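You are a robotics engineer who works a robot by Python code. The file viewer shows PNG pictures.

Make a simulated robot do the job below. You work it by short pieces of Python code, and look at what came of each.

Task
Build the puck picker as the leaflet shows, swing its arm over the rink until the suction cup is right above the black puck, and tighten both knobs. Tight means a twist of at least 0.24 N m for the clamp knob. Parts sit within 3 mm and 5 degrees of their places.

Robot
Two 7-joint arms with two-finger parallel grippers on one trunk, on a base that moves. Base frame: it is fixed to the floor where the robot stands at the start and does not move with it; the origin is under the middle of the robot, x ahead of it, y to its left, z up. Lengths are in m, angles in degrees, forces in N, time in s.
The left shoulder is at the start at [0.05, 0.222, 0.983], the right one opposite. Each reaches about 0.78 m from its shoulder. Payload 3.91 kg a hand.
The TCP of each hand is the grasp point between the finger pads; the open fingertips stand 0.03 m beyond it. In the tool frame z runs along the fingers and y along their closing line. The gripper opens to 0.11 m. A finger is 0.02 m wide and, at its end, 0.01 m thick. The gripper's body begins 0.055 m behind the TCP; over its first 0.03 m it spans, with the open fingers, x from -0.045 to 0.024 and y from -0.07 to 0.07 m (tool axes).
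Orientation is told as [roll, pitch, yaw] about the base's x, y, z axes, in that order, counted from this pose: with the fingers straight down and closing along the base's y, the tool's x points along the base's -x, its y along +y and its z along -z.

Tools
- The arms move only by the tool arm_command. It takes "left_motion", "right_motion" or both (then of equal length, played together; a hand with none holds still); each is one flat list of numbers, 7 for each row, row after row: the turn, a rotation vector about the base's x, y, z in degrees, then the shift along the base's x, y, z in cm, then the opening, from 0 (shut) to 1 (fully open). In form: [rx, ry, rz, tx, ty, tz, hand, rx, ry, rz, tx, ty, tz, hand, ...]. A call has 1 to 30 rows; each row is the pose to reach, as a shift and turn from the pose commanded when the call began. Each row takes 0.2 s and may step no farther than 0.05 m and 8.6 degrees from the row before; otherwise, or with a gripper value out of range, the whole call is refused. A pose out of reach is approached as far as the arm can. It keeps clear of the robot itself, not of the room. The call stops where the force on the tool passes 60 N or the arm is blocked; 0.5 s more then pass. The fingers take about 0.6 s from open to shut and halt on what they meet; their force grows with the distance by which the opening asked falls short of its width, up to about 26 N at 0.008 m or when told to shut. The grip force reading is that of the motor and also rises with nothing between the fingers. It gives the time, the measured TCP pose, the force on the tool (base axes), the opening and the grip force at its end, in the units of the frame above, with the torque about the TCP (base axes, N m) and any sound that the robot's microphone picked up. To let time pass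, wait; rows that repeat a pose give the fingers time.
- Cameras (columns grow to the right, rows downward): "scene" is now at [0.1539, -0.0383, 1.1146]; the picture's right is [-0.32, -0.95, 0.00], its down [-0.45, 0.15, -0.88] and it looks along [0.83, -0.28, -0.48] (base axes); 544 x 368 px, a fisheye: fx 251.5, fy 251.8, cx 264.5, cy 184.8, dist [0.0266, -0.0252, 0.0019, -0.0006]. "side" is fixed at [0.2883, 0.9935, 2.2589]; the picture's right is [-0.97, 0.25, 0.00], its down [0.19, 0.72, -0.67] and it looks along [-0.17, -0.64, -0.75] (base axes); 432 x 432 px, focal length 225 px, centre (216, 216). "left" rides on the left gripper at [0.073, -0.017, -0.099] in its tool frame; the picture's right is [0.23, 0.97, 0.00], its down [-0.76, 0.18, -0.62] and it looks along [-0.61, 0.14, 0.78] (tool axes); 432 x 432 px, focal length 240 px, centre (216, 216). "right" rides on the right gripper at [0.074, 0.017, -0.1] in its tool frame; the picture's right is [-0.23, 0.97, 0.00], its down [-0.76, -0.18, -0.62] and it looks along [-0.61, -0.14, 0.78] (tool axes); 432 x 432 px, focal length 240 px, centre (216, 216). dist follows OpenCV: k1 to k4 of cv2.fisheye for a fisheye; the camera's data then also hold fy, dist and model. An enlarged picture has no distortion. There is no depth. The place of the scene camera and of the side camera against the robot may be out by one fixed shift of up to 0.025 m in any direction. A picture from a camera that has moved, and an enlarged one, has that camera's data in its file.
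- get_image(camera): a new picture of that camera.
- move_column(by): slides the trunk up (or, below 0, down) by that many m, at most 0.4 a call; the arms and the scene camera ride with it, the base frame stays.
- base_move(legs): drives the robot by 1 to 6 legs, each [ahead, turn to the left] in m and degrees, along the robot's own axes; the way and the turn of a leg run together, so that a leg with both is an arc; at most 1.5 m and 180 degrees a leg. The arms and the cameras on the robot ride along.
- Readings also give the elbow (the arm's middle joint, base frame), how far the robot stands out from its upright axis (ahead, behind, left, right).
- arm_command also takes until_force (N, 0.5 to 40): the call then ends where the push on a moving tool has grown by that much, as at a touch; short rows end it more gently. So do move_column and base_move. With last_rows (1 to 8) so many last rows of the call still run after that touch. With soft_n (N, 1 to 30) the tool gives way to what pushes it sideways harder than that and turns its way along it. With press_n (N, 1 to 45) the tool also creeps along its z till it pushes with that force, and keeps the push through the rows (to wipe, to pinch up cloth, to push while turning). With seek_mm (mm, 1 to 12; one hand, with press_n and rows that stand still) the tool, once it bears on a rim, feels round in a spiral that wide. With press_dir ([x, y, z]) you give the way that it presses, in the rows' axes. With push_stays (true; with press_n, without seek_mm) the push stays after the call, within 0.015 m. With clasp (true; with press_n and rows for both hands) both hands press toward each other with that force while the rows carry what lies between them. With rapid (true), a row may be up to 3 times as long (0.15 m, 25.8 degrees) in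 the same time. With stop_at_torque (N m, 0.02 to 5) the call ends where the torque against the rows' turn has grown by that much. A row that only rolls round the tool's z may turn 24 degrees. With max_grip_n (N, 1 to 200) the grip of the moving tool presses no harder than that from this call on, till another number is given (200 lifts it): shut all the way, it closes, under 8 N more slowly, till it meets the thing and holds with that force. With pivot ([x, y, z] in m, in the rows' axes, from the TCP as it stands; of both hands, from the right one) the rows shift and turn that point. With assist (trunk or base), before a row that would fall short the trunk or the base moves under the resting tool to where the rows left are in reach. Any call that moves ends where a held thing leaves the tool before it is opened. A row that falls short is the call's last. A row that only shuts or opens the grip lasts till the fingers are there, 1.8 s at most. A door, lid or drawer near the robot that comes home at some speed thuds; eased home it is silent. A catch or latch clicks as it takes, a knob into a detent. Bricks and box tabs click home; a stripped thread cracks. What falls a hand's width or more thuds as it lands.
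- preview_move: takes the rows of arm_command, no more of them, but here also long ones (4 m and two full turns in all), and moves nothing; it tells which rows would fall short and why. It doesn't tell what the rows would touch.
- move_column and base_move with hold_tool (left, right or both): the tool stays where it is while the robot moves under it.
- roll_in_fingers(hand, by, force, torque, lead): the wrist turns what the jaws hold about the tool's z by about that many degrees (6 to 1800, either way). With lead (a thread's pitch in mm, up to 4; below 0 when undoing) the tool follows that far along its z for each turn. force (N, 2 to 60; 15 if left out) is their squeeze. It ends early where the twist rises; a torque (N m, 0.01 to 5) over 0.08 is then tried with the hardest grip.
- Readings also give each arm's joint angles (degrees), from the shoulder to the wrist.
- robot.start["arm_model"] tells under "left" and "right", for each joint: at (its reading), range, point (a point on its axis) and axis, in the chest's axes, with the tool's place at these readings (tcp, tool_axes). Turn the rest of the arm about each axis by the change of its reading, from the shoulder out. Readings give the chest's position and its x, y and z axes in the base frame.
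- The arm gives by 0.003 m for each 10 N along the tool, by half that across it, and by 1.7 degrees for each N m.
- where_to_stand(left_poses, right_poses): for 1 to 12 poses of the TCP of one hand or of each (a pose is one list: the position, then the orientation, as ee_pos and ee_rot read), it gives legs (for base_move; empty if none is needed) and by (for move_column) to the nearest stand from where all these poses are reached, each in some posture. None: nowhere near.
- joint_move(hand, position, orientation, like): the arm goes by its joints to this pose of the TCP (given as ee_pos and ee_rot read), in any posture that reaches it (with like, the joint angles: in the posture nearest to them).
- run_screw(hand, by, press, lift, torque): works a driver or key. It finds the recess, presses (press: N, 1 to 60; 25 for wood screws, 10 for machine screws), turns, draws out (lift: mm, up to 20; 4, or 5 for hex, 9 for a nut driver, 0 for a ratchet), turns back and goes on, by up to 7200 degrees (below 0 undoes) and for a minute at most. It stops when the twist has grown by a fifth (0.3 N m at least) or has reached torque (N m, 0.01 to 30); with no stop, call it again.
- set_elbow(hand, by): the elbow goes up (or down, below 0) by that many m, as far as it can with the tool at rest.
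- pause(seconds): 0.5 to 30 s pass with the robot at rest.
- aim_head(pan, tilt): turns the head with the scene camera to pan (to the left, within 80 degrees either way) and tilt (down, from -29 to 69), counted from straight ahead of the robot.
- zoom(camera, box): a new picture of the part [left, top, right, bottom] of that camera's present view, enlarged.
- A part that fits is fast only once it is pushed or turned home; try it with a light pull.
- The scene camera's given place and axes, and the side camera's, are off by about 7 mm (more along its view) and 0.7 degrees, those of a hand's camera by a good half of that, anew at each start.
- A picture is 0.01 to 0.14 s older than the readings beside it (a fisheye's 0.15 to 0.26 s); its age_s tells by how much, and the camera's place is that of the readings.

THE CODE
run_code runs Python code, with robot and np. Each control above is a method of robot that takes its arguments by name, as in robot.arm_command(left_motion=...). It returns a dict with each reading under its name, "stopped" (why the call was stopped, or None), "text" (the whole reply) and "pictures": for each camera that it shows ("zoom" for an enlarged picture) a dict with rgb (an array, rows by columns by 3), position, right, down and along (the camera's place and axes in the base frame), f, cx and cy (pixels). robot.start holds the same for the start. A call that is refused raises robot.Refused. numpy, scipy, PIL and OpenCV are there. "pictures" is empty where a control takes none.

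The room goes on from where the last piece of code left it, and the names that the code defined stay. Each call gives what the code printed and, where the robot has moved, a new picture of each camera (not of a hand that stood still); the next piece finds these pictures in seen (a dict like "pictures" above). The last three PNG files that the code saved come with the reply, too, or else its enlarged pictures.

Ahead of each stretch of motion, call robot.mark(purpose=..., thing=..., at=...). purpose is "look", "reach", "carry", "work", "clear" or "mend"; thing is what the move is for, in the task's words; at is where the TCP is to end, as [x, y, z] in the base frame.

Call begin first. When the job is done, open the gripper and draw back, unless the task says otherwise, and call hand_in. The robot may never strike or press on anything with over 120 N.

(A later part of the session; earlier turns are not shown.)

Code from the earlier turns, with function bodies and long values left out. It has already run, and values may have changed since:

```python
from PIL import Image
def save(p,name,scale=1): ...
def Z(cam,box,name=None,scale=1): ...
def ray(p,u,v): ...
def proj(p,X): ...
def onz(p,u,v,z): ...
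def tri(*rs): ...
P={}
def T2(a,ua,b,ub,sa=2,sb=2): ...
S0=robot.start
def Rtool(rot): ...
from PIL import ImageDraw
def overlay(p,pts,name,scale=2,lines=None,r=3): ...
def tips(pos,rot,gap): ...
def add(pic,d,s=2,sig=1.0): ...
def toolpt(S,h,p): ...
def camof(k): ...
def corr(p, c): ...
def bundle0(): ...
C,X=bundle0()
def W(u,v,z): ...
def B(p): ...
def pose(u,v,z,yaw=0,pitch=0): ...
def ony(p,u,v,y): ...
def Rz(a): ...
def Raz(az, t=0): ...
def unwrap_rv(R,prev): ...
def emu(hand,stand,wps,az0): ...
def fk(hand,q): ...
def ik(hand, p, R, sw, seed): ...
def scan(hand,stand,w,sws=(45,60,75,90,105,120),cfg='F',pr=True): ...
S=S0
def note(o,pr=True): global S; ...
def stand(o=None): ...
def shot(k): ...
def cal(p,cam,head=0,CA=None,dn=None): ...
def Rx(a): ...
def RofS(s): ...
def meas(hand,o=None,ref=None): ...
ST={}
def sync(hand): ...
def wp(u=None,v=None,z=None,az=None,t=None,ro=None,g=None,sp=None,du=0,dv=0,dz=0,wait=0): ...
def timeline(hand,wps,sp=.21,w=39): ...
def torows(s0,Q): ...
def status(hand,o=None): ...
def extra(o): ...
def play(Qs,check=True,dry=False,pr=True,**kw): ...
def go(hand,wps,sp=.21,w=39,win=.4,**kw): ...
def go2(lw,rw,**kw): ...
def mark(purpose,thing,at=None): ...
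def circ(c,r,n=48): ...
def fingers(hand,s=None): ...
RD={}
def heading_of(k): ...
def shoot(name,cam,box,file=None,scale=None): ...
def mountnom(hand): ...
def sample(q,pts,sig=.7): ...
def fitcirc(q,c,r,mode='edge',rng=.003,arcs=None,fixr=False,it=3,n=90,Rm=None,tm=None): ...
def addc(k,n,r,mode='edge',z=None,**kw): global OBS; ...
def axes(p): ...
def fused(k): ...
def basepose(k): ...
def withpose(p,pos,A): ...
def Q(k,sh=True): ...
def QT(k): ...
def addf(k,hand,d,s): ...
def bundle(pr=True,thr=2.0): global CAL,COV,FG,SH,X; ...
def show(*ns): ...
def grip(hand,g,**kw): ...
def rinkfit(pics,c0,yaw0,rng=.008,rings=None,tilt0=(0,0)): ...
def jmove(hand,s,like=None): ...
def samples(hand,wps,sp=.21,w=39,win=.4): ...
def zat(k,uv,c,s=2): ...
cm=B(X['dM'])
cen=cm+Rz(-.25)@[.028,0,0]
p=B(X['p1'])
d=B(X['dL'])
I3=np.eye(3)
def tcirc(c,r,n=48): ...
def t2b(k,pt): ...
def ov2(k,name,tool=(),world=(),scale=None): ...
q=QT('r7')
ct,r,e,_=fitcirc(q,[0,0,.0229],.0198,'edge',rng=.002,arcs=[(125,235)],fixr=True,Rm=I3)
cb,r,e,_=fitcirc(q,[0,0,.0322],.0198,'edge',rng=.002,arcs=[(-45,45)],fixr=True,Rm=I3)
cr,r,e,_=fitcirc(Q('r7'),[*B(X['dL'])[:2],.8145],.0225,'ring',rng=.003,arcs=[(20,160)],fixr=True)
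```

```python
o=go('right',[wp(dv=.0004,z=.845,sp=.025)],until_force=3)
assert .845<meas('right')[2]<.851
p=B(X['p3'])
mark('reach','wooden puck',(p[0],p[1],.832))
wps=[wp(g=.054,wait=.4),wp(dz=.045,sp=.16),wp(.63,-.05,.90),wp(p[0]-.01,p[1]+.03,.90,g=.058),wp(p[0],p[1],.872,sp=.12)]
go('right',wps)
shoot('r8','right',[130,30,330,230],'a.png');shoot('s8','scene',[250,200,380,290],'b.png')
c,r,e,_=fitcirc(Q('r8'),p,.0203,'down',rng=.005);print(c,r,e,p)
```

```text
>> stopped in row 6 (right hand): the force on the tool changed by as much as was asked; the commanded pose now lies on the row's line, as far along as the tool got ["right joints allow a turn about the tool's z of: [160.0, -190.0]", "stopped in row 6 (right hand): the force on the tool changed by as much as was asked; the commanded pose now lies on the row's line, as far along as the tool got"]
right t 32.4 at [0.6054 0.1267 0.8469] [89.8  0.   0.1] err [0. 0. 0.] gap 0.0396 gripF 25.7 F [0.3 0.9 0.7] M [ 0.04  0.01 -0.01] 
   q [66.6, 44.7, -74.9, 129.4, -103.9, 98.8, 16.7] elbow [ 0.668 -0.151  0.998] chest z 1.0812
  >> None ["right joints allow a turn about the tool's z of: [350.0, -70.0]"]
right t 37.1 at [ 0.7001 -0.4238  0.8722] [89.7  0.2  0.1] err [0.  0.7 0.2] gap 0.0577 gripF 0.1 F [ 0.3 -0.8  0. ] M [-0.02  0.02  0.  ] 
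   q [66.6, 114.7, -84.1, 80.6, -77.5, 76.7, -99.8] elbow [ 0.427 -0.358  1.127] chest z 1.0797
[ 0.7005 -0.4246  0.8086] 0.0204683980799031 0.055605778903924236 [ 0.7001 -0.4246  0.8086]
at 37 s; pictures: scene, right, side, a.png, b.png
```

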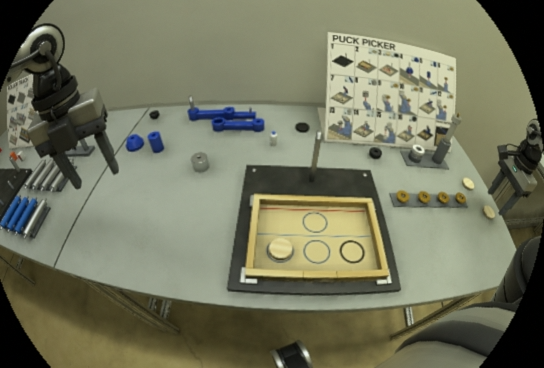

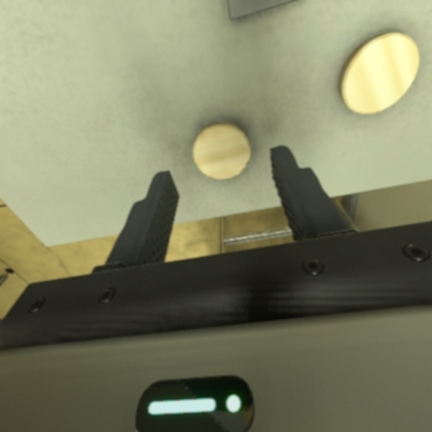

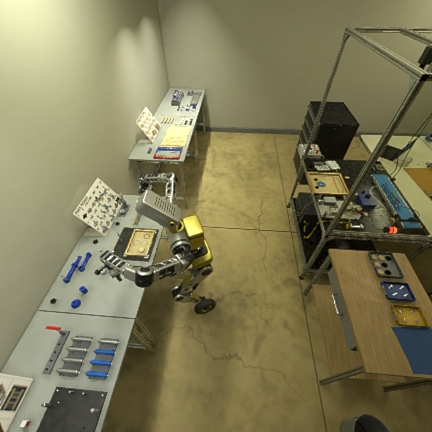

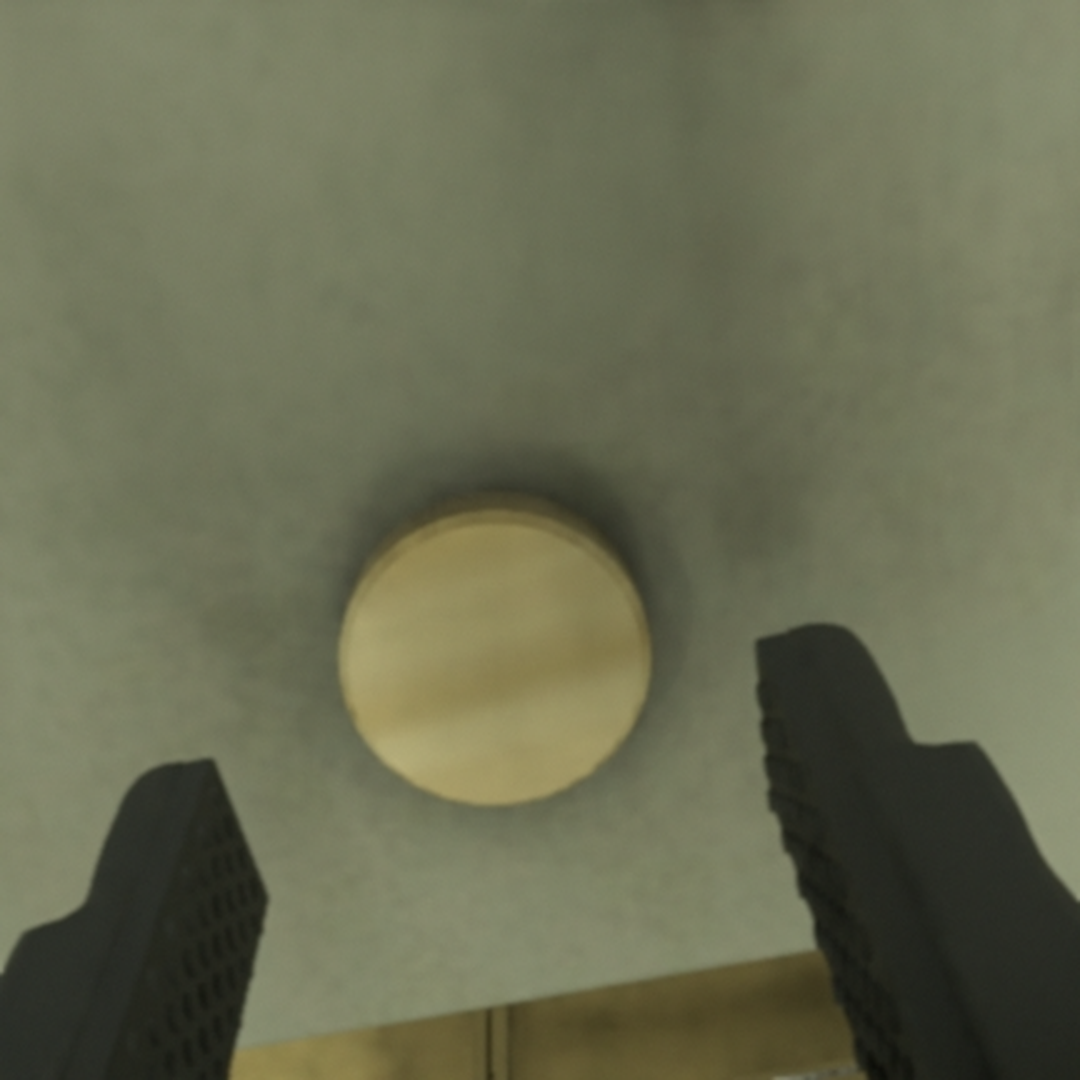

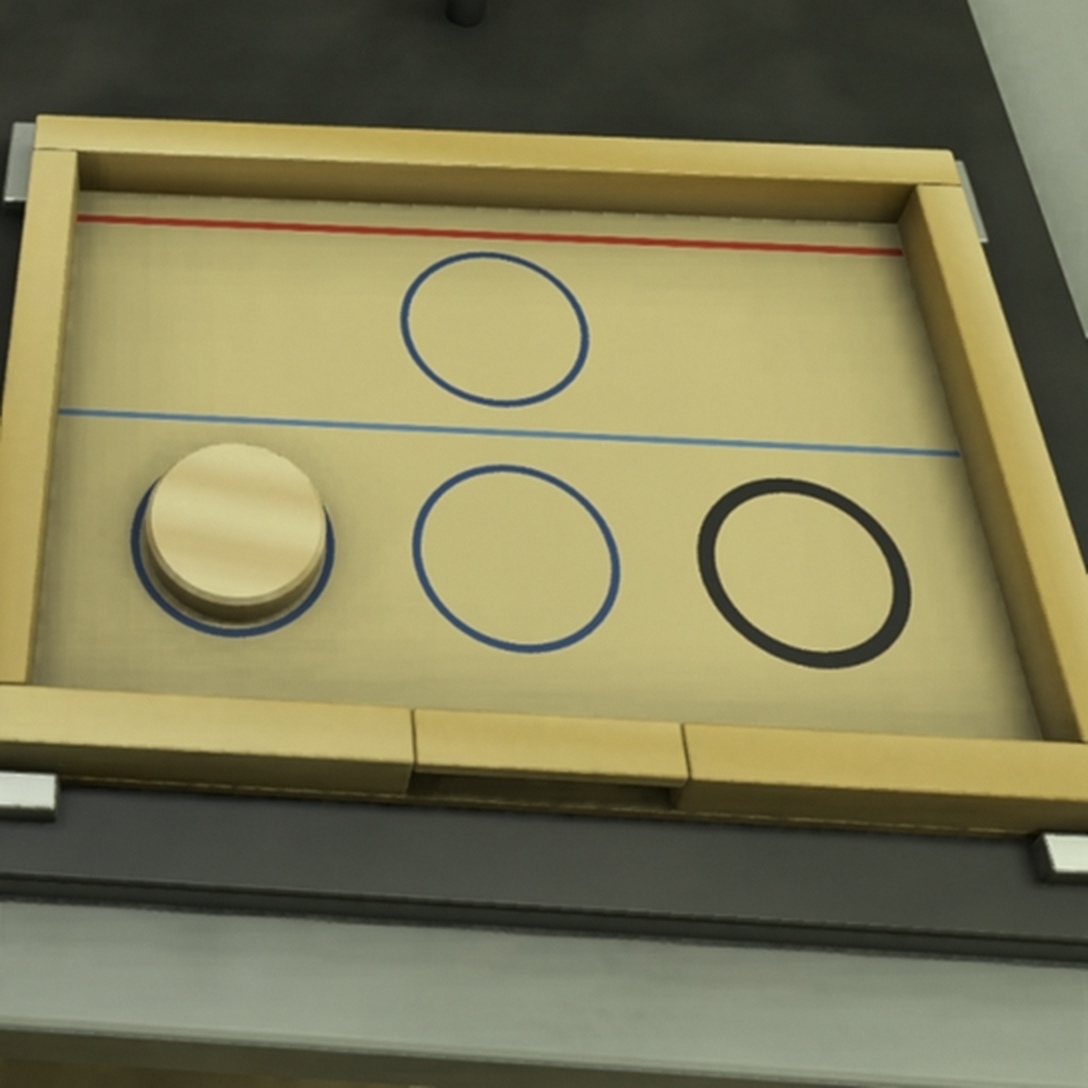

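```python
def extra(o):
    known=('time_s','left_','right_','trunk travel','robot x','stands out','chest ','head pan','left joints allow','right joints allow','stopped in')
    t=[l for l in o['text'].split('\n') if not l.startswith(known)]
    if t or o['stopped']: print('  >>',(o['stopped'] or '')[:200],t)
def puck_check(k,hand,ring,zt):
    q=QT(k);az=ST[hand][3]
    ct,r,e1,_=fitcirc(q,[0,0,zt],.0198,'edge',rng=.0025,arcs=[(125,235)],fixr=True,Rm=I3)
    cb,r,e2,_=fitcirc(q,[0,0,zt+.0093],.0198,'edge',rng=.0025,arcs=[(-45,45)],fixr=True,Rm=I3)
    cr,r,e3,_=fitcirc(Q(k),B(X[ring]),.0215 if ring=='dK' else .0225,'ring',rng=.003,arcs=[(az-65,az+65)],fixr=True)
    d=cr-t2b(k,(ct+cb)/2);print('top',ct,'bottom',cb,'ring',cr,'res',np.round([e1,e2,e3],2),'corr mm',(d[:2]*1e3).round(1));return d
go('right',[wp(c[0],c[1],.8322,sp=.09)])
grip('right',0)
d=B(X['dM'])
mark('carry','wooden puck',(d[0],d[1],.848))
go('right',[wp(dz=.05,sp=.16),wp(.69,-.2,.897),wp(d[0]+.012,d[1]-.025,.897),wp(d[0],d[1],.86,sp=.12)])
shoot('r9','right',[130,70,330,270],'a.png');dd=puck_check('r9','right','dM',.0229)
```

```text
right t 38.5 at [ 0.7    -0.4258  0.8322] [89.7  0.1  0.1] err [-0.5 -1.2  0. ] gap 0.0577 gripF 0.1 F [-0.6  0.5 -0.2] M [ 0.02 -0.05  0.04] 
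   q [66.1, 112.4, -90.8, 79.5, -76.0, 69.5, -100.3] elbow [ 0.437 -0.356  1.118] chest z 1.0797
right t 39.5 at [ 0.6998 -0.4258  0.8319] [89.7  0.1  0.1] err [-0.6 -1.2 -0.3] gap 0.0397 gripF 26.2 F [ 0.6 -0.2 -1.3] M [ 0.03 -0.03  0.01] 
   q [66.1, 112.4, -90.8, 79.5, -76.0, 69.5, -100.3] elbow [ 0.437 -0.356  1.118] chest z 1.0797
right t 43.4 at [0.6067 0.0624 0.8589] [89.8  0.1 -0. ] err [ 1.2  0.8 -1.1] gap 0.0397 gripF 25.6 F [-0.  -0.5  0.5] M [ 0.   -0.03  0.01] 
   q [64.5, 60.0, -70.9, 138.3, -100.8, 97.0, 10.7] elbow [ 0.636 -0.223  1.015] chest z 1.0831
top [-0.0015  0.0004  0.0229] bottom [-0.0006  0.0001  0.0322] ring [0.6058 0.063  0.8149] res [0.17 0.06 0.02] corr mm [-1.2  2.1]
at 43 s; pictures: scene, right, side, a.png
```

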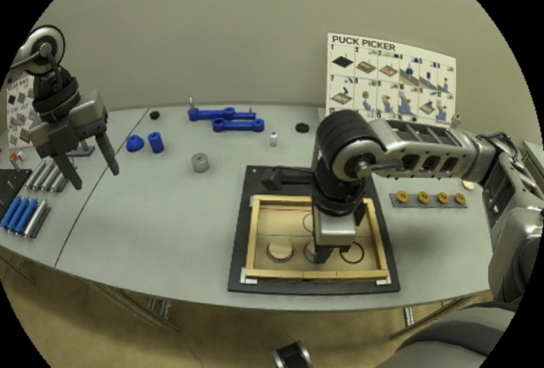

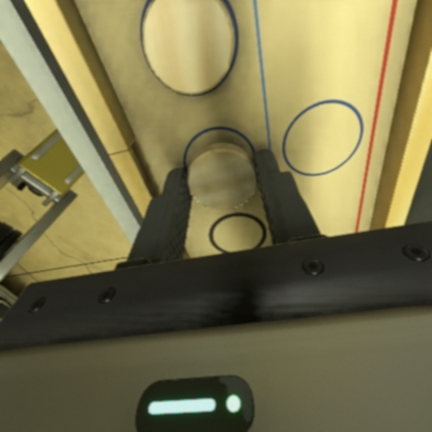

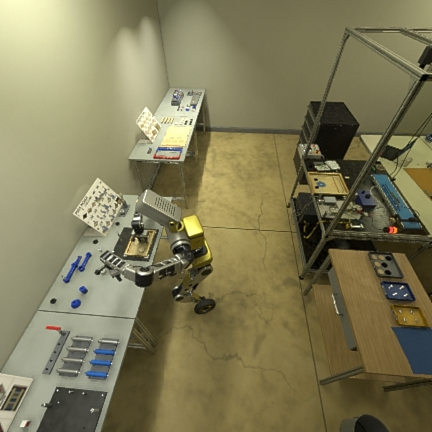

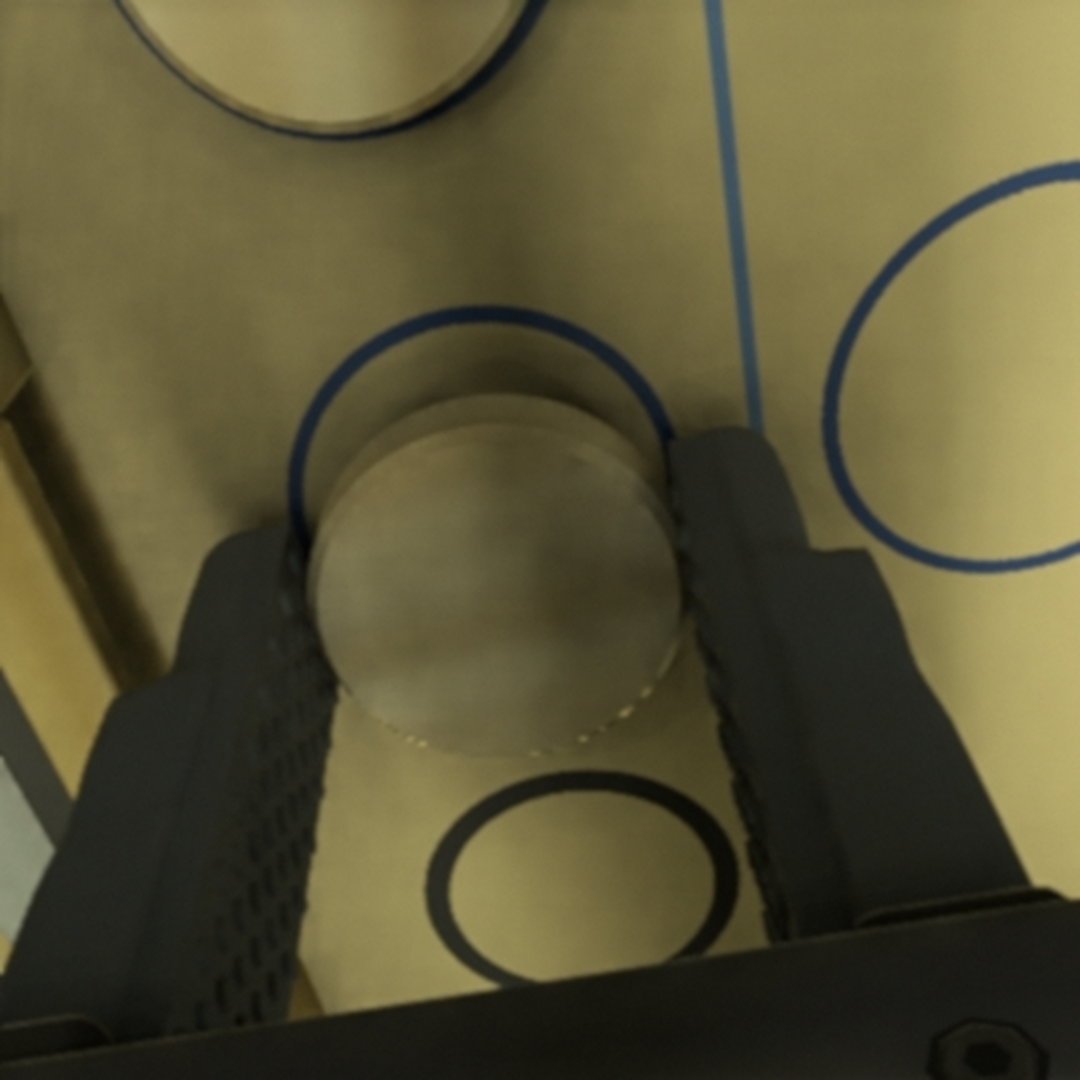

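```python
o=go('right',[wp(du=-.001,dv=.0017,dz=-.005,sp=.025),wp(z=.845,sp=.025)],until_force=3)
assert .845<meas('right')[2]<.851
p=B(X['p2'])
mark('reach','wooden puck',(p[0],p[1],.832))
wps=[wp(g=.054,wait=.4),wp(dz=.045,sp=.16),wp(.66,-.10,.90),wp(p[0]-.025,p[1]+.01,.90,g=.058),wp(p[0],p[1],.872,sp=.12)]
go('right',wps)
shoot('r10','right',[130,30,330,230],'a.png');shoot('s10','scene',[250,200,380,290],'b.png')
c,r,e,_=fitcirc(Q('r10'),p,.0203,'down',rng=.005);print(c,r,e,p)
```

```text
>> stopped in row 6 (right hand): the force on the tool changed by as much as was asked; the commanded pose now lies on the row's line, as far along as the tool got []
right t 45.1 at [0.6047 0.0645 0.8481] [89.8  0.   0. ] err [0. 0. 0.] gap 0.0397 gripF 25.9 F [ 1.  -0.1  0.6] M [ 0.    0.   -0.01] 
   q [63.0, 59.5, -72.1, 137.9, -103.3, 96.0, 10.9] elbow [ 0.639 -0.221  1.011] chest z 1.0831
right t 49.6 at [ 0.8006 -0.4009  0.8704] [89.8  0.   0.1] err [ 0.1 -1.4 -1.6] gap 0.0577 gripF 0.1 F [0.1 0.3 0.4] M [-0.01  0.01  0.02] 
   q [61.0, 94.6, -69.7, 60.2, -83.8, 83.8, -99.1] elbow [ 0.522 -0.333  1.092] chest z 1.082
[ 0.8007 -0.4002  0.8086] 0.02042524323392934 0.03495534696424003 [ 0.8006 -0.3994  0.8086]
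at 50 s; pictures: scene, right, side, a.png, b.png
```

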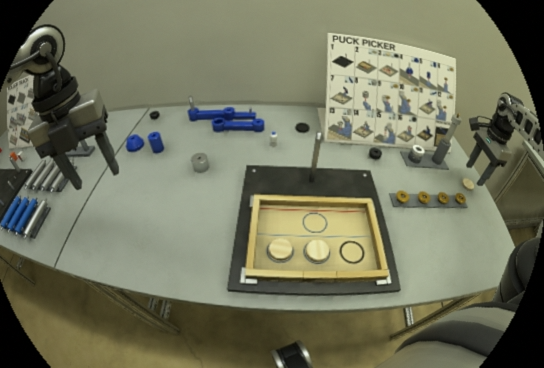

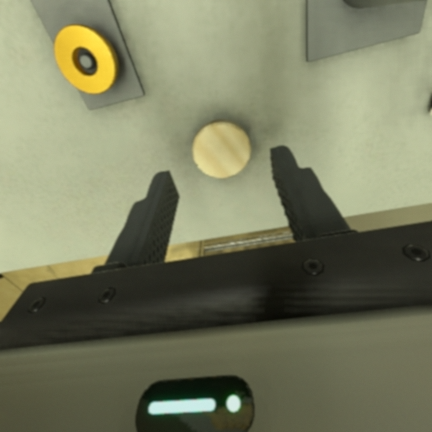

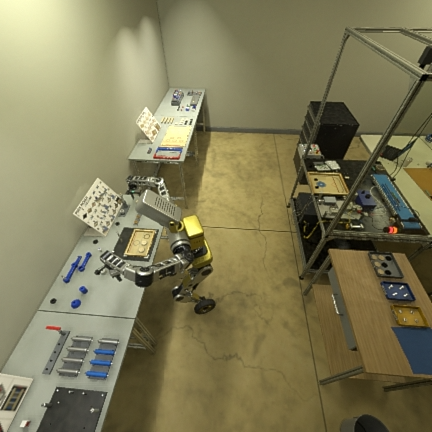

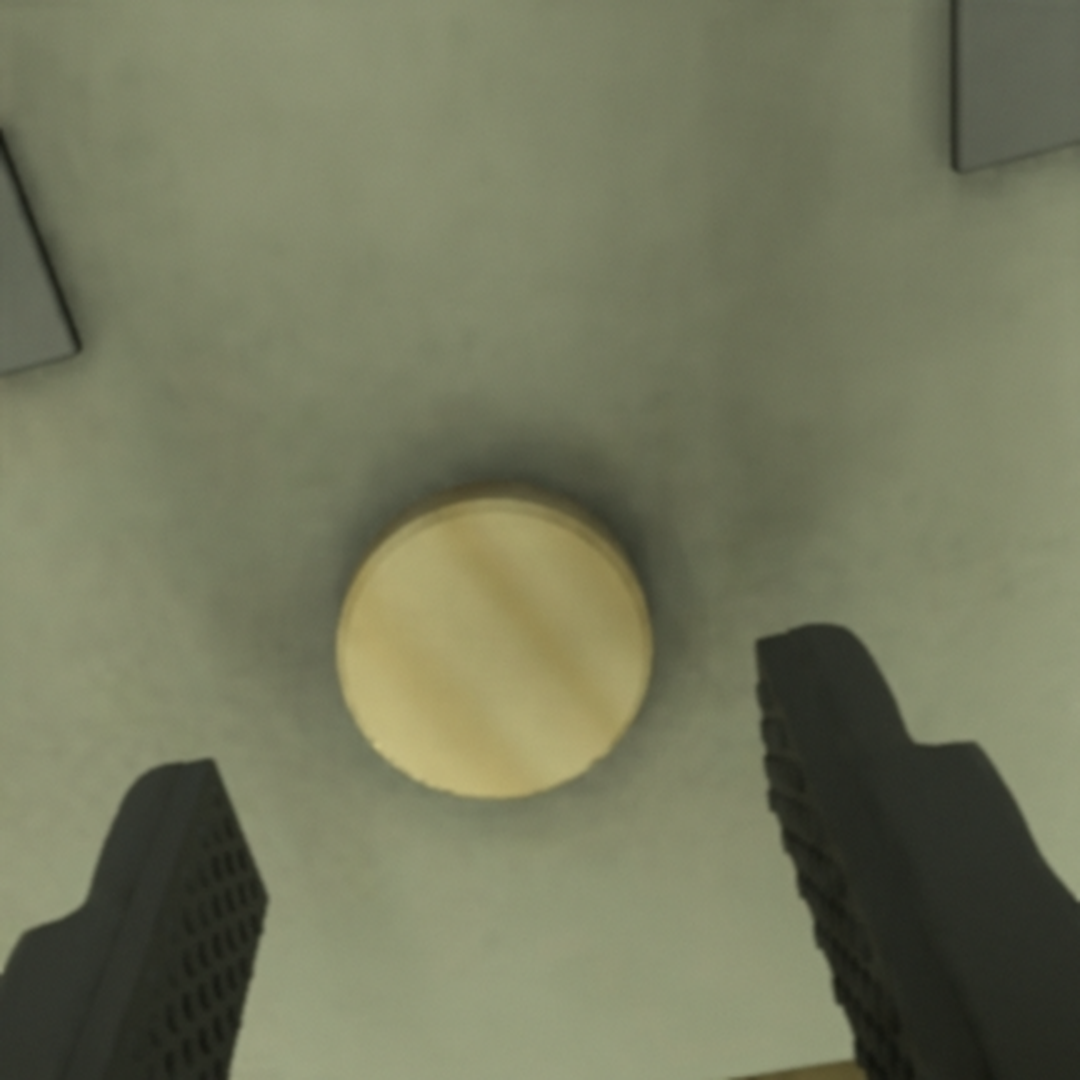

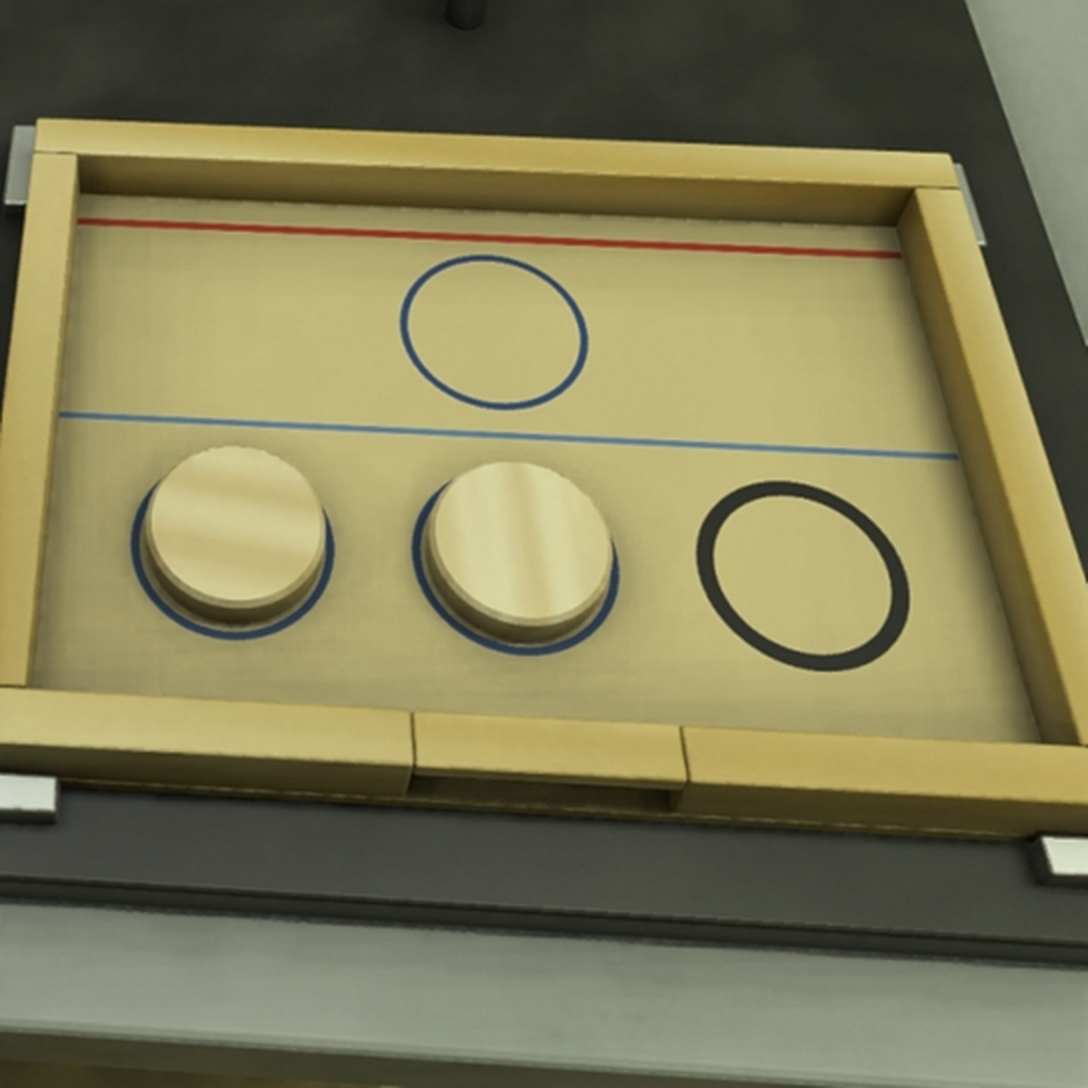

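```python
go('right',[wp(c[0],c[1]+.0005,.8325,sp=.09)])
grip('right',0)
d=B(X['dB'])
mark('carry','wooden puck',(d[0],d[1],.848))
go('right',[wp(dz=.05,sp=.16),wp(.70,-.16,.897,62),wp(d[0],d[1]-.025,.897,40),wp(d[0],d[1],.86,sp=.12)])
shoot('r11','right',[130,70,330,270],'a.png');dd=puck_check('r11','right','dB',.0229)
```

```text
right t 50.9 at [ 0.8011 -0.3997  0.8311] [89.8  0.   0.1] err [ 0.3  0.  -1.4] gap 0.0577 gripF 0.1 F [-0.1 -0.3 -1.1] M [ 0.03  0.01 -0.04] 
   q [57.2, 93.1, -74.0, 59.0, -79.8, 76.7, -99.8] elbow [ 0.527 -0.33   1.086] chest z 1.082
right t 51.9 at [ 0.801  -0.3997  0.831 ] [89.8  0.   0.1] err [ 0.2 -0.  -1.5] gap 0.0399 gripF 26.0 F [ 0.2  0.1 -0.4] M [-0.02 -0.01  0.02] 
   q [57.2, 93.1, -74.0, 59.0, -79.8, 76.6, -99.8] elbow [ 0.527 -0.33   1.086] chest z 1.082
right t 55.8 at [0.669  0.0602 0.8591] [40.5 -0.  -0.1] err [ 0.3 -1.2 -0.9] gap 0.0399 gripF 26.2 F [0.3 0.6 0.4] M [0. 0. 0.] 
   q [62.1, 59.9, -66.2, 126.1, -101.5, 97.3, 47.2] elbow [ 0.635 -0.227  1.017] chest z 1.0872
top [-0.0001  0.      0.0229] bottom [0.0003 0.0002 0.0322] ring [0.6688 0.0616 0.8149] res [0.07 0.06 0.03] corr mm [0.  1.5]
at 56 s; pictures: scene, right, side, a.png
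```

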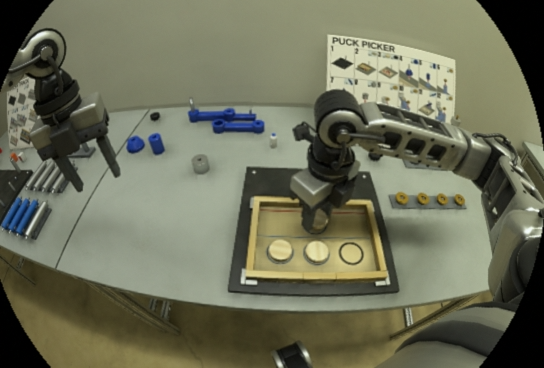

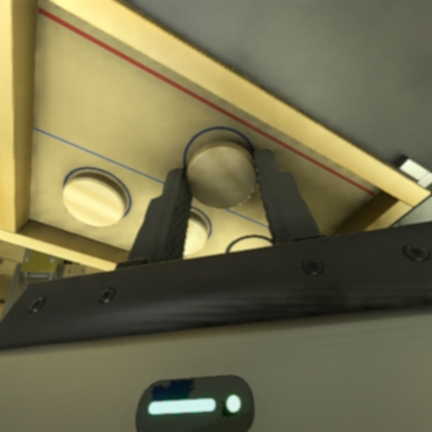

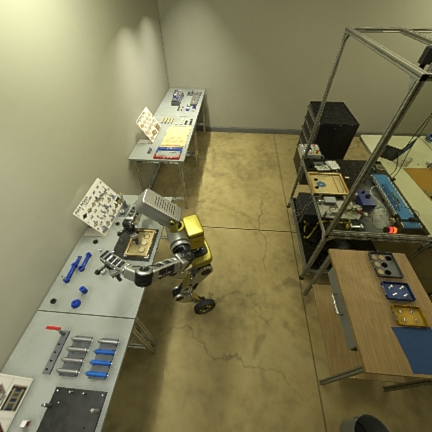

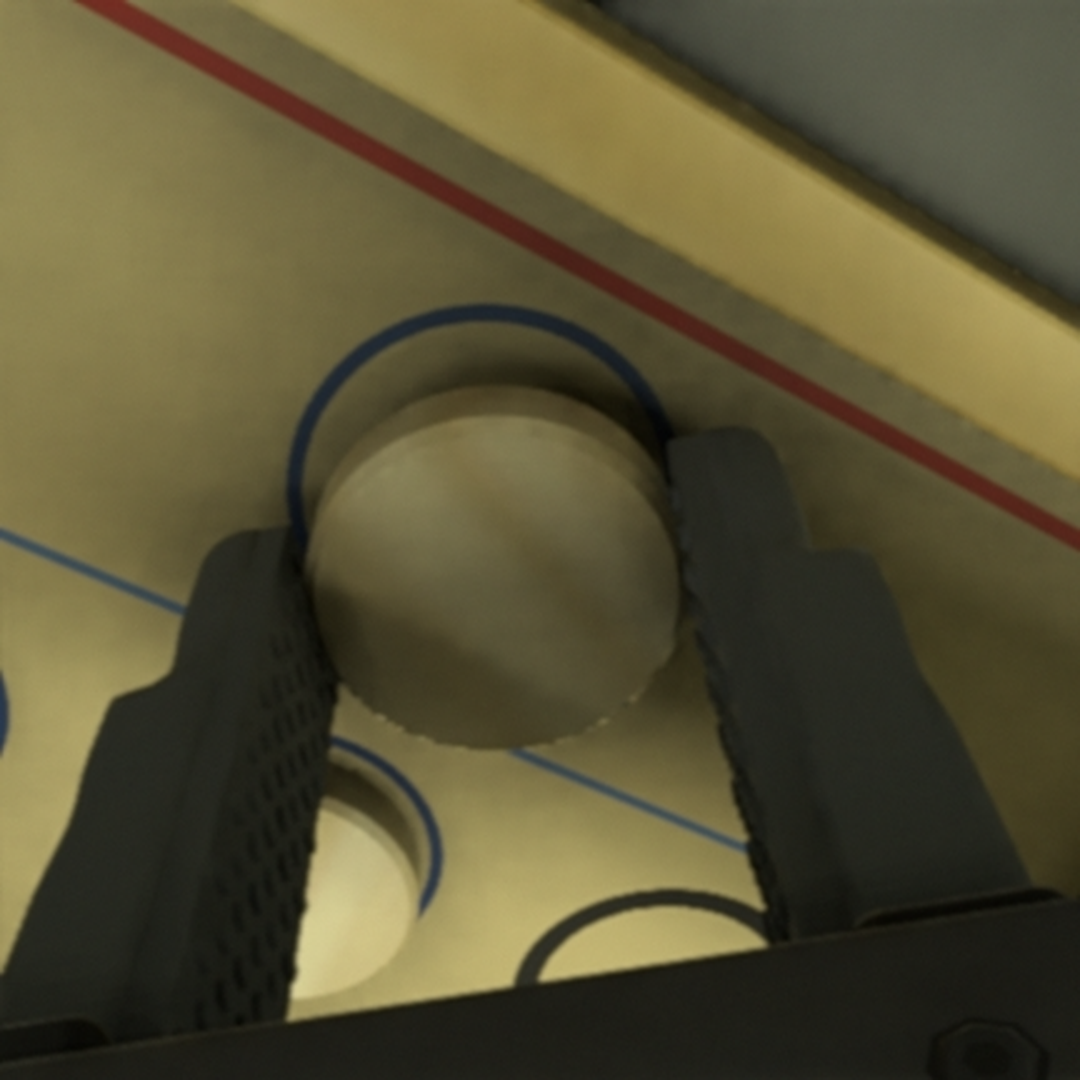

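```python
o=go('right',[wp(du=-.0002,dv=.0012,dz=-.005,sp=.025),wp(z=.845,sp=.025)],until_force=3)
assert .845<meas('right')[2]<.851
mark('clear','wooden puck',(.69,-.02,1.01))
go('right',[wp(g=.052,wait=.4),wp(dz=.05,sp=.16),wp(.69,-.02,1.01,55)])
shoot('d12','side',[140,210,240,320],'a.png');shoot('s12','scene',[250,200,380,290],'b.png')
q=Q('s6');print('edge',B(onz(q,50,945/2,.798)),B(onz(q,500,1008/2,.798)))
print(S['text'])
```

```text
>> stopped in row 6 (right hand): the force on the tool changed by as much as was asked; the commanded pose now lies on the row's line, as far along as the tool got []
right t 57.5 at [0.6683 0.0605 0.8464] [40.   0.  -0.1] err [0. 0. 0.] gap 0.0399 gripF 26.0 F [-0.2 -0.4  1.1] M [-0.02  0.02  0.02] 
   q [60.6, 59.6, -67.1, 125.6, -103.4, 96.0, 47.5] elbow [ 0.638 -0.223  1.008] chest z 1.0872
right t 60.2 at [ 0.6907 -0.0196  1.0094] [55.5  0.3  0.2] err [ 0.7  0.4 -0.6] gap 0.0518 gripF 0.1 F [-0.3 -0.  -0.3] M [ 0.05 -0.02  0.03] 
   q [79.1, 72.4, -53.8, 122.5, -78.3, 113.1, 21.1] elbow [ 0.612 -0.272  1.08 ] chest z 1.0907
edge [0.5058 0.1877 0.798 ] [ 0.5036 -0.0744  0.798 ]
time_s: 60.2
left_ee_pos: [0.7214, 0.1959, 1.0]
left_ee_rot: [-0.1, 0.3, -169.4]
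left_force: [0.6, 0.2, -0.3]
left_moment: [0.0, 0.03, -0.02]
left_finger_gap: 0.0598
left_finger_force: 0.1
left_joint angles: [126.1, 26.8, -120.8, 93.5, -58.6, 77.4, 58.9]
left_elbow: [0.5184, 0.3943, 1.2418]
right_ee_pos: [0.6467, -0.2434, 1.0094]
right_ee_rot: [-0.2, 0.3, -143.5]
right_force: [-0.3, 0.1, -0.3]
right_moment: [0.04, -0.03, 0.03]
right_finger_gap: 0.0518
right_finger_force: 0.1
right_joint angles: [79.1, 72.4, -53.8, 122.5, -78.3, 113.1, 21.1]
right_elbow: [0.49, -0.4561, 1.0795]
right joints allow a turn about the tool's z of: [150.0, -190.0]
trunk travel left (down, up): [-0.329, 0.154]
robot x, y, heading: [0.2759, 0.026, 6.4]
stands out: [0.555, 0.293, 0.413, 0.57]
chest position: [0.2807, 0.0265, 1.0907]
chest axes: [[0.9943, 0.1065, 0.0], [-0.1065, 0.9943, 0.0], [0.0, 0.0, 1.0]]
head pan, tilt: [-21.6, 46.4]
at 60 s; pictures: scene, right, side, a.png, b.png
```

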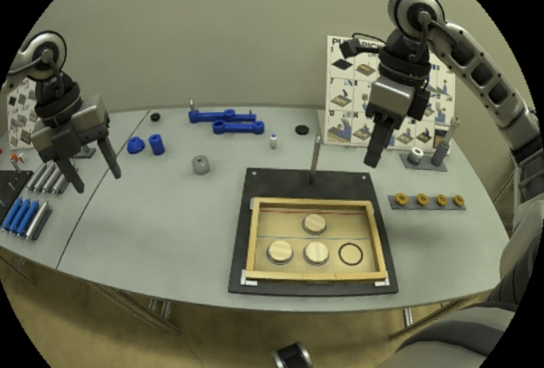

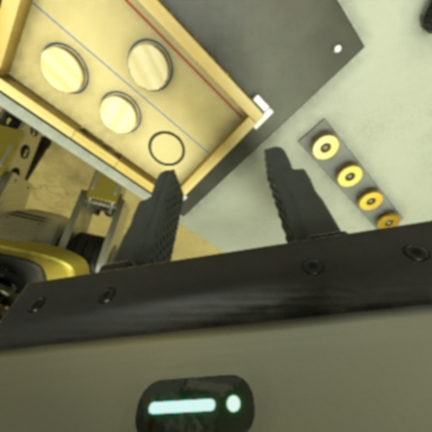

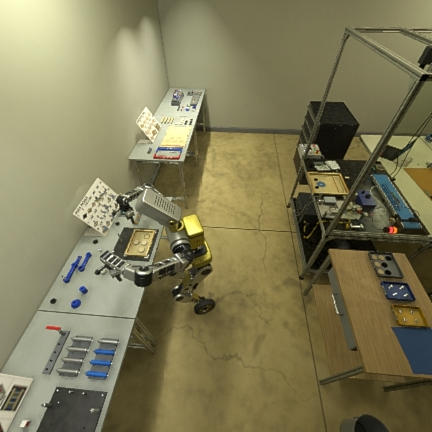

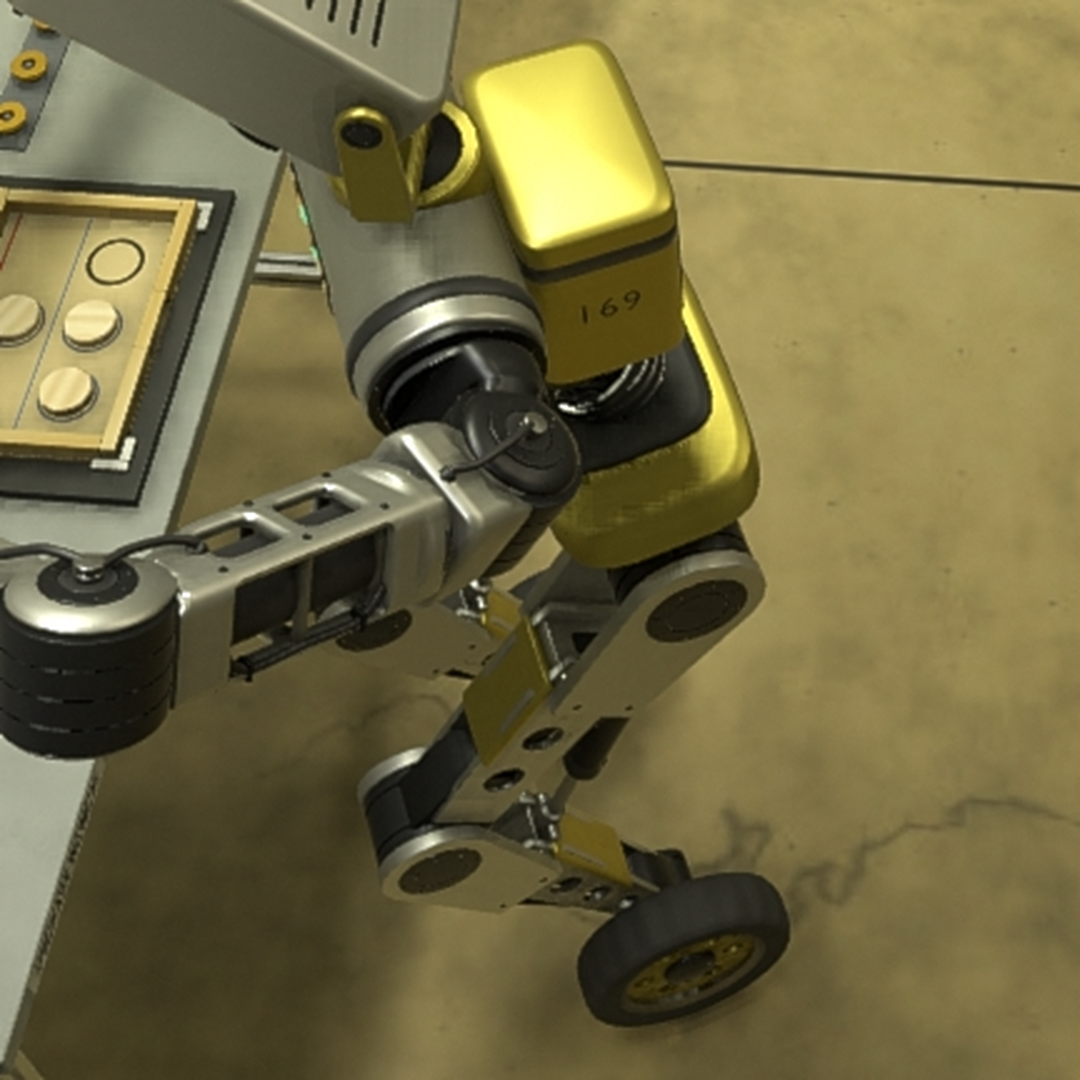

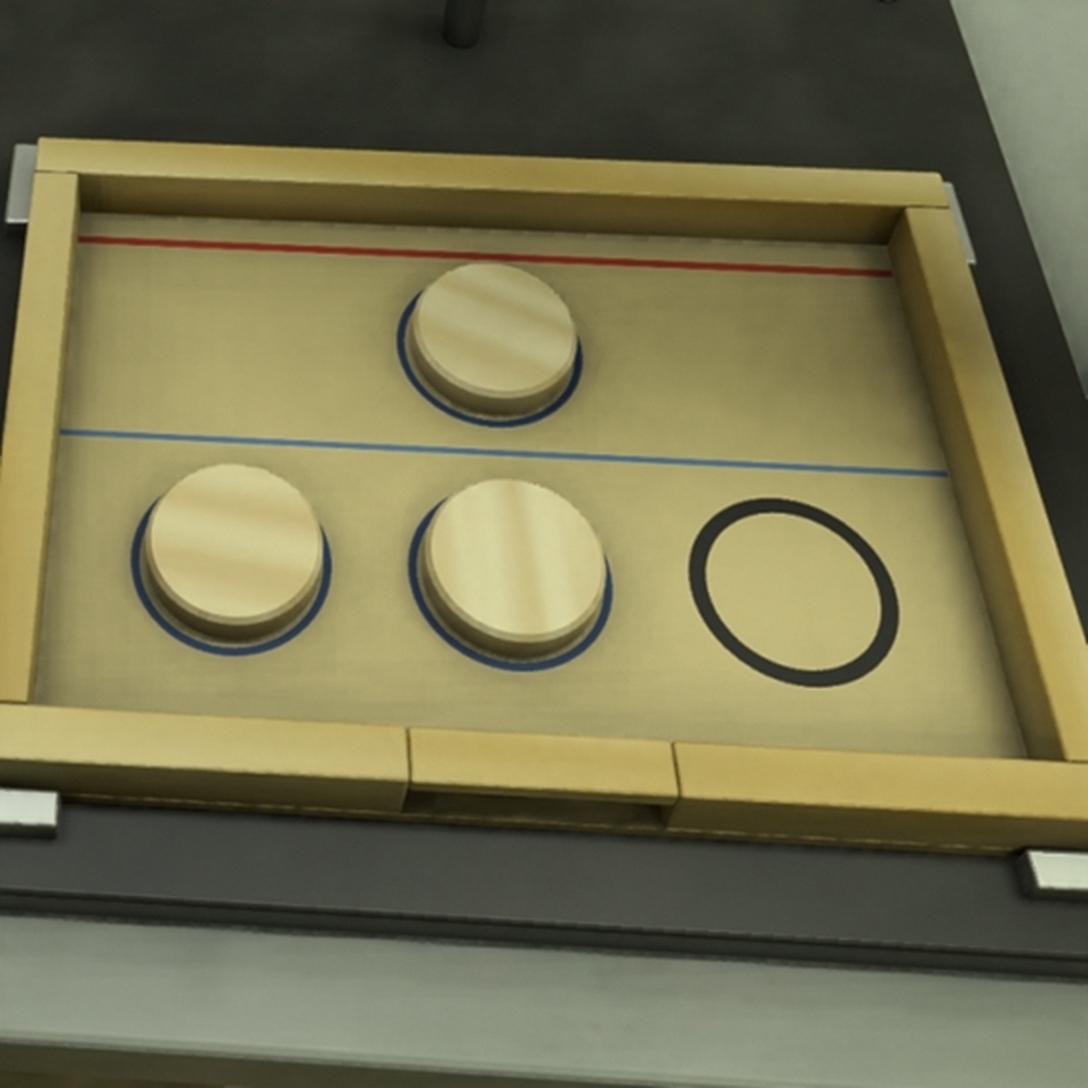

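```python
def rray(k,u,v,legs=False):
    o,d=ray(Q(k),u,v);R=np.array(RD[k]['chest axes']).T;c=np.array(RD[k]['chest position'])
    if legs:c=c*[1,1,0]
    return R.T@(o-c),R.T@d
RD['d_rob']=S0
for n,a,b,l in[('hip',(594,552),(697,610),0),('pelvis FL bottom',(530,521),(595,567),0),('pelvis BL',(640,470),(760,480),0),('wheel',(541,778),(690,966),1),('169',(533,360),(610,307),0),('head pivot',(404,230),(360,132),0)]:
    print(n,*tri(rray('d_rob',a[0]/2,a[1]/2,l),rray('d12',b[0]/2.5,b[1]/2.5,l)))
shoot('r12','right',[0,110,200,310],'a.png');shoot('l12','left',[0,60,300,300],'b.png')
```

```text
hip [-0.0431  0.3347 -0.0186] [0.0064, 0.0064]
pelvis FL bottom [0.007 0.298 0.   ] [0.0046, 0.0046]
pelvis BL [-0.1041  0.2794  0.0071] [0.0065, 0.0065]
wheel [-0.0129  0.3471  0.525 ] [0.0023, 0.0023]
169 [-0.0666  0.0842 -0.0598] [0.0002, 0.0002]
head pivot [0.0699 0.0946 0.1969] [0.0005, 0.0005]
at 60 s; pictures: a.png, b.png
```

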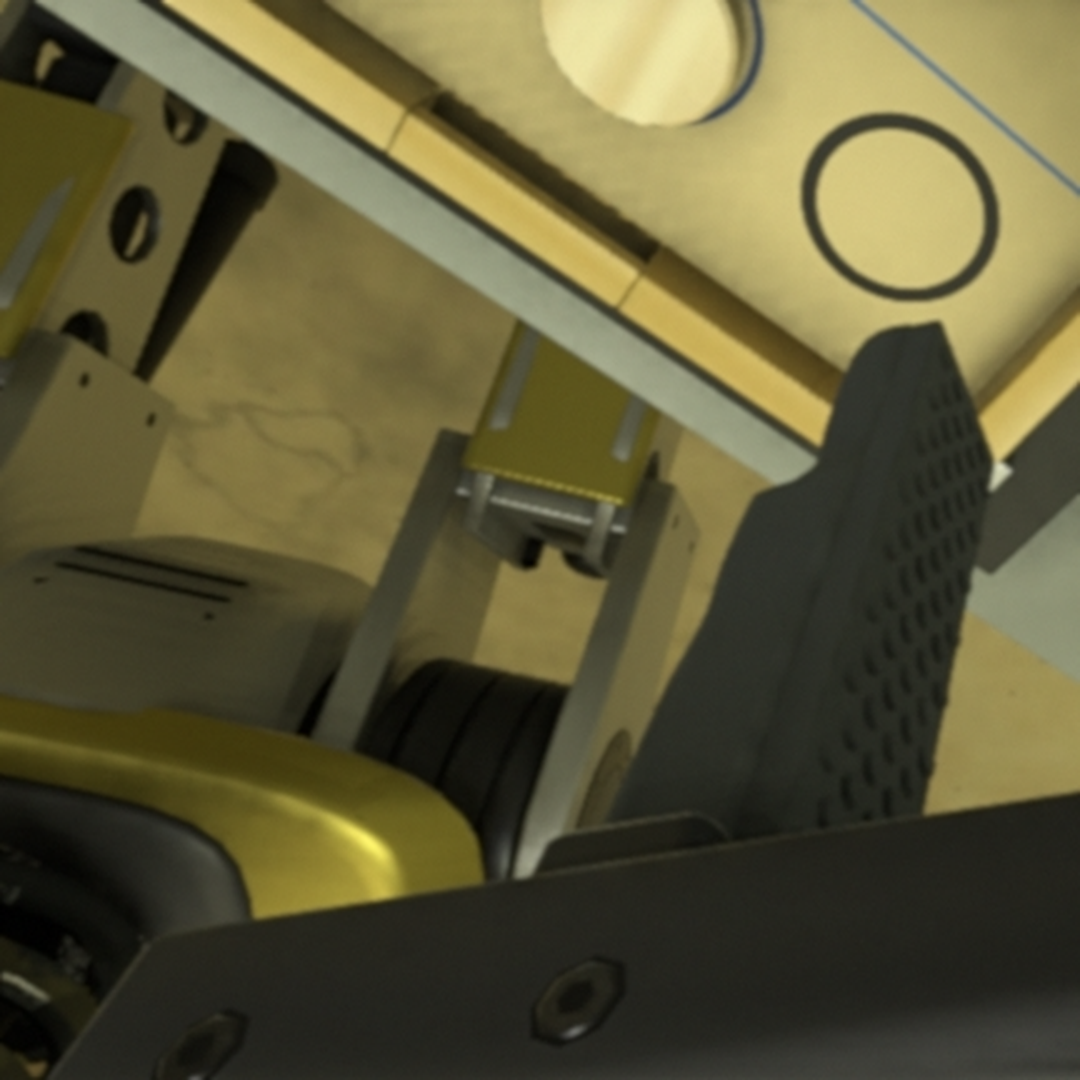

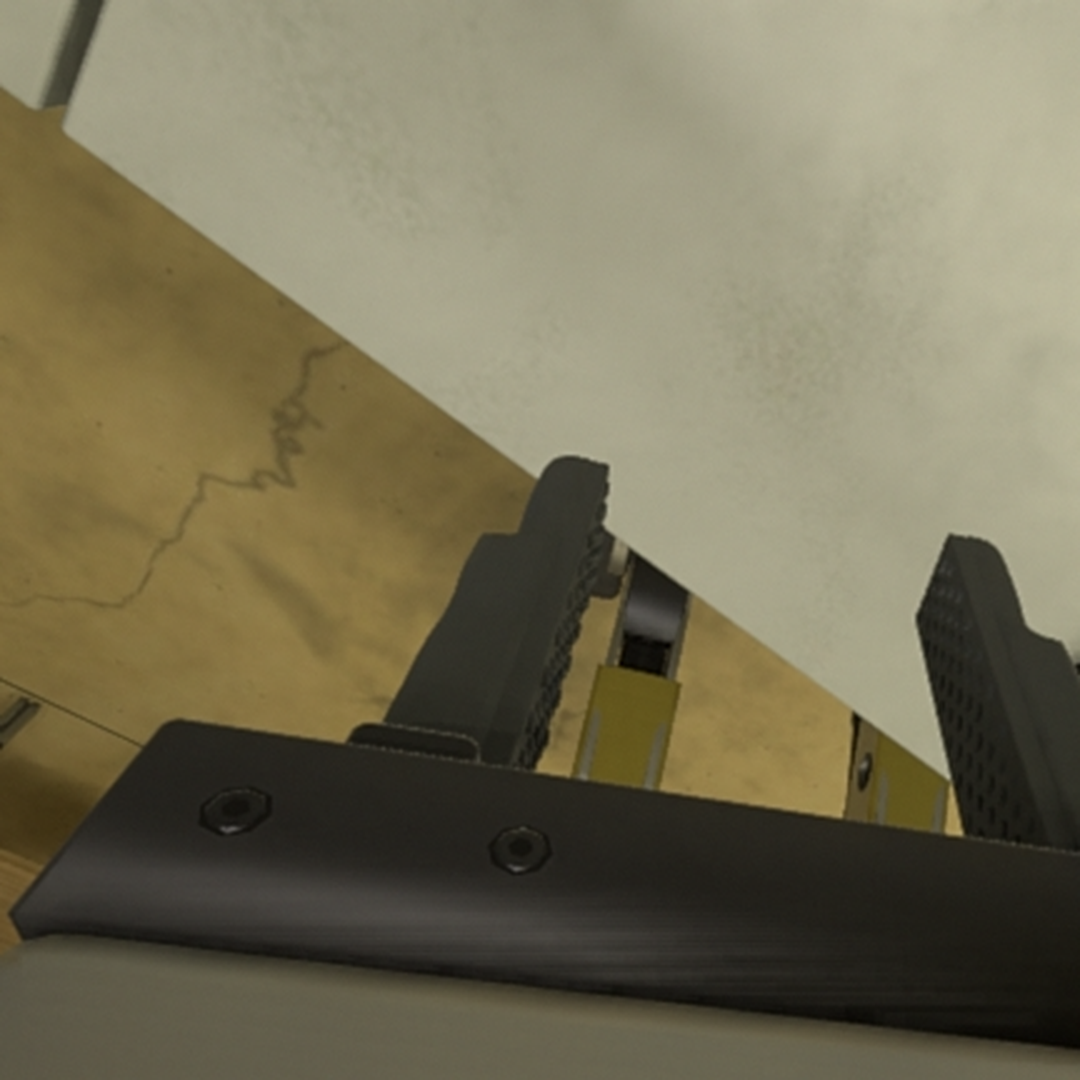

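```python
def mir(r): return r[0]*[1,-1,1],r[1]*[1,-1,1]
for n,a,b in[('hip disc',(607,778),(697,610)),('cover outer top',(630,503),(549,686)),('cover inner top',(467,467),(527,617)),('outer plate low front',(668,483),(553,700))]:
    print(n,*tri(mir(rray('r12',a[0]/2.5,a[1]/2.5,1)),rray('d12',b[0]/2.5,b[1]/2.5,1)))
for uv in[(200,712),(330,745),(430,790),(480,850),(180,537),(340,575)]:
    o,d=rray('r12',uv[0]/2.5,uv[1]/2.5,1);print(uv,[(o+d*(z-o[2])/d[2]).round(3) for z in(.70,.75,.8,.85)])
for uv in[(555,535),(595,567),(580,480)]:
    o,d=rray('d12',uv[0]/2.5,uv[1]/2.5,1);print(uv,[(o+d*(z-o[2])/d[2]).round(3) for z in(.75,.8,.85,.9)])
```

```text
hip disc [-0.09    0.1622  0.7135] [0.0043, 0.0043]
cover outer top [0.0314 0.1543 0.6654] [0.0014, 0.0014]
cover inner top [0.0307 0.0902 0.6655] [0.0001, 0.0001]
outer plate low front [0.0319 0.1619 0.6494] [0.0044, 0.0044]
(200, 712) [array([-0.115,  0.013,  0.7  ]), array([-0.051, -0.023,  0.75 ]), array([ 0.012, -0.06 ,  0.8  ]), array([ 0.076, -0.097,  0.85 ])]
(330, 745) [array([-0.12 , -0.041,  0.7  ]), array([-0.056, -0.071,  0.75 ]), array([ 0.008, -0.101,  0.8  ]), array([ 0.073, -0.131,  0.85 ])]
(430, 790) [array([-0.138, -0.083,  0.7  ]), array([-0.071, -0.108,  0.75 ]), array([-0.005, -0.133,  0.8  ]), array([ 0.061, -0.157,  0.85 ])]
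(480, 850) [array([-0.176, -0.105,  0.7  ]), array([-0.105, -0.127,  0.75 ]), array([-0.034, -0.149,  0.8  ]), array([ 0.037, -0.171,  0.85 ])]
(180, 537) [array([-0.01 ,  0.006,  0.7  ]), array([ 0.04, -0.03,  0.75]), array([ 0.091, -0.066,  0.8  ]), array([ 0.142, -0.101,  0.85 ])]
(340, 575) [array([-0.012, -0.054,  0.7  ]), array([ 0.039, -0.082,  0.75 ]), array([ 0.09 , -0.111,  0.8  ]), array([ 0.141, -0.139,  0.85 ])]
(555, 535) [array([-0.004,  0.077,  0.75 ]), array([-0.   ,  0.106,  0.8  ]), array([0.004, 0.135, 0.85 ]), array([0.008, 0.164, 0.9  ])]
(595, 567) [array([-0.025,  0.114,  0.75 ]), array([-0.02 ,  0.142,  0.8  ]), array([-0.015,  0.17 ,  0.85 ]), array([-0.011,  0.197,  0.9  ])]
(580, 480) [array([-0.037,  0.037,  0.75 ]), array([-0.031,  0.067,  0.8  ]), array([-0.026,  0.097,  0.85 ]), array([-0.021,  0.128,  0.9  ])]
at 60 s; pictures: none, as the robot has not moved
```

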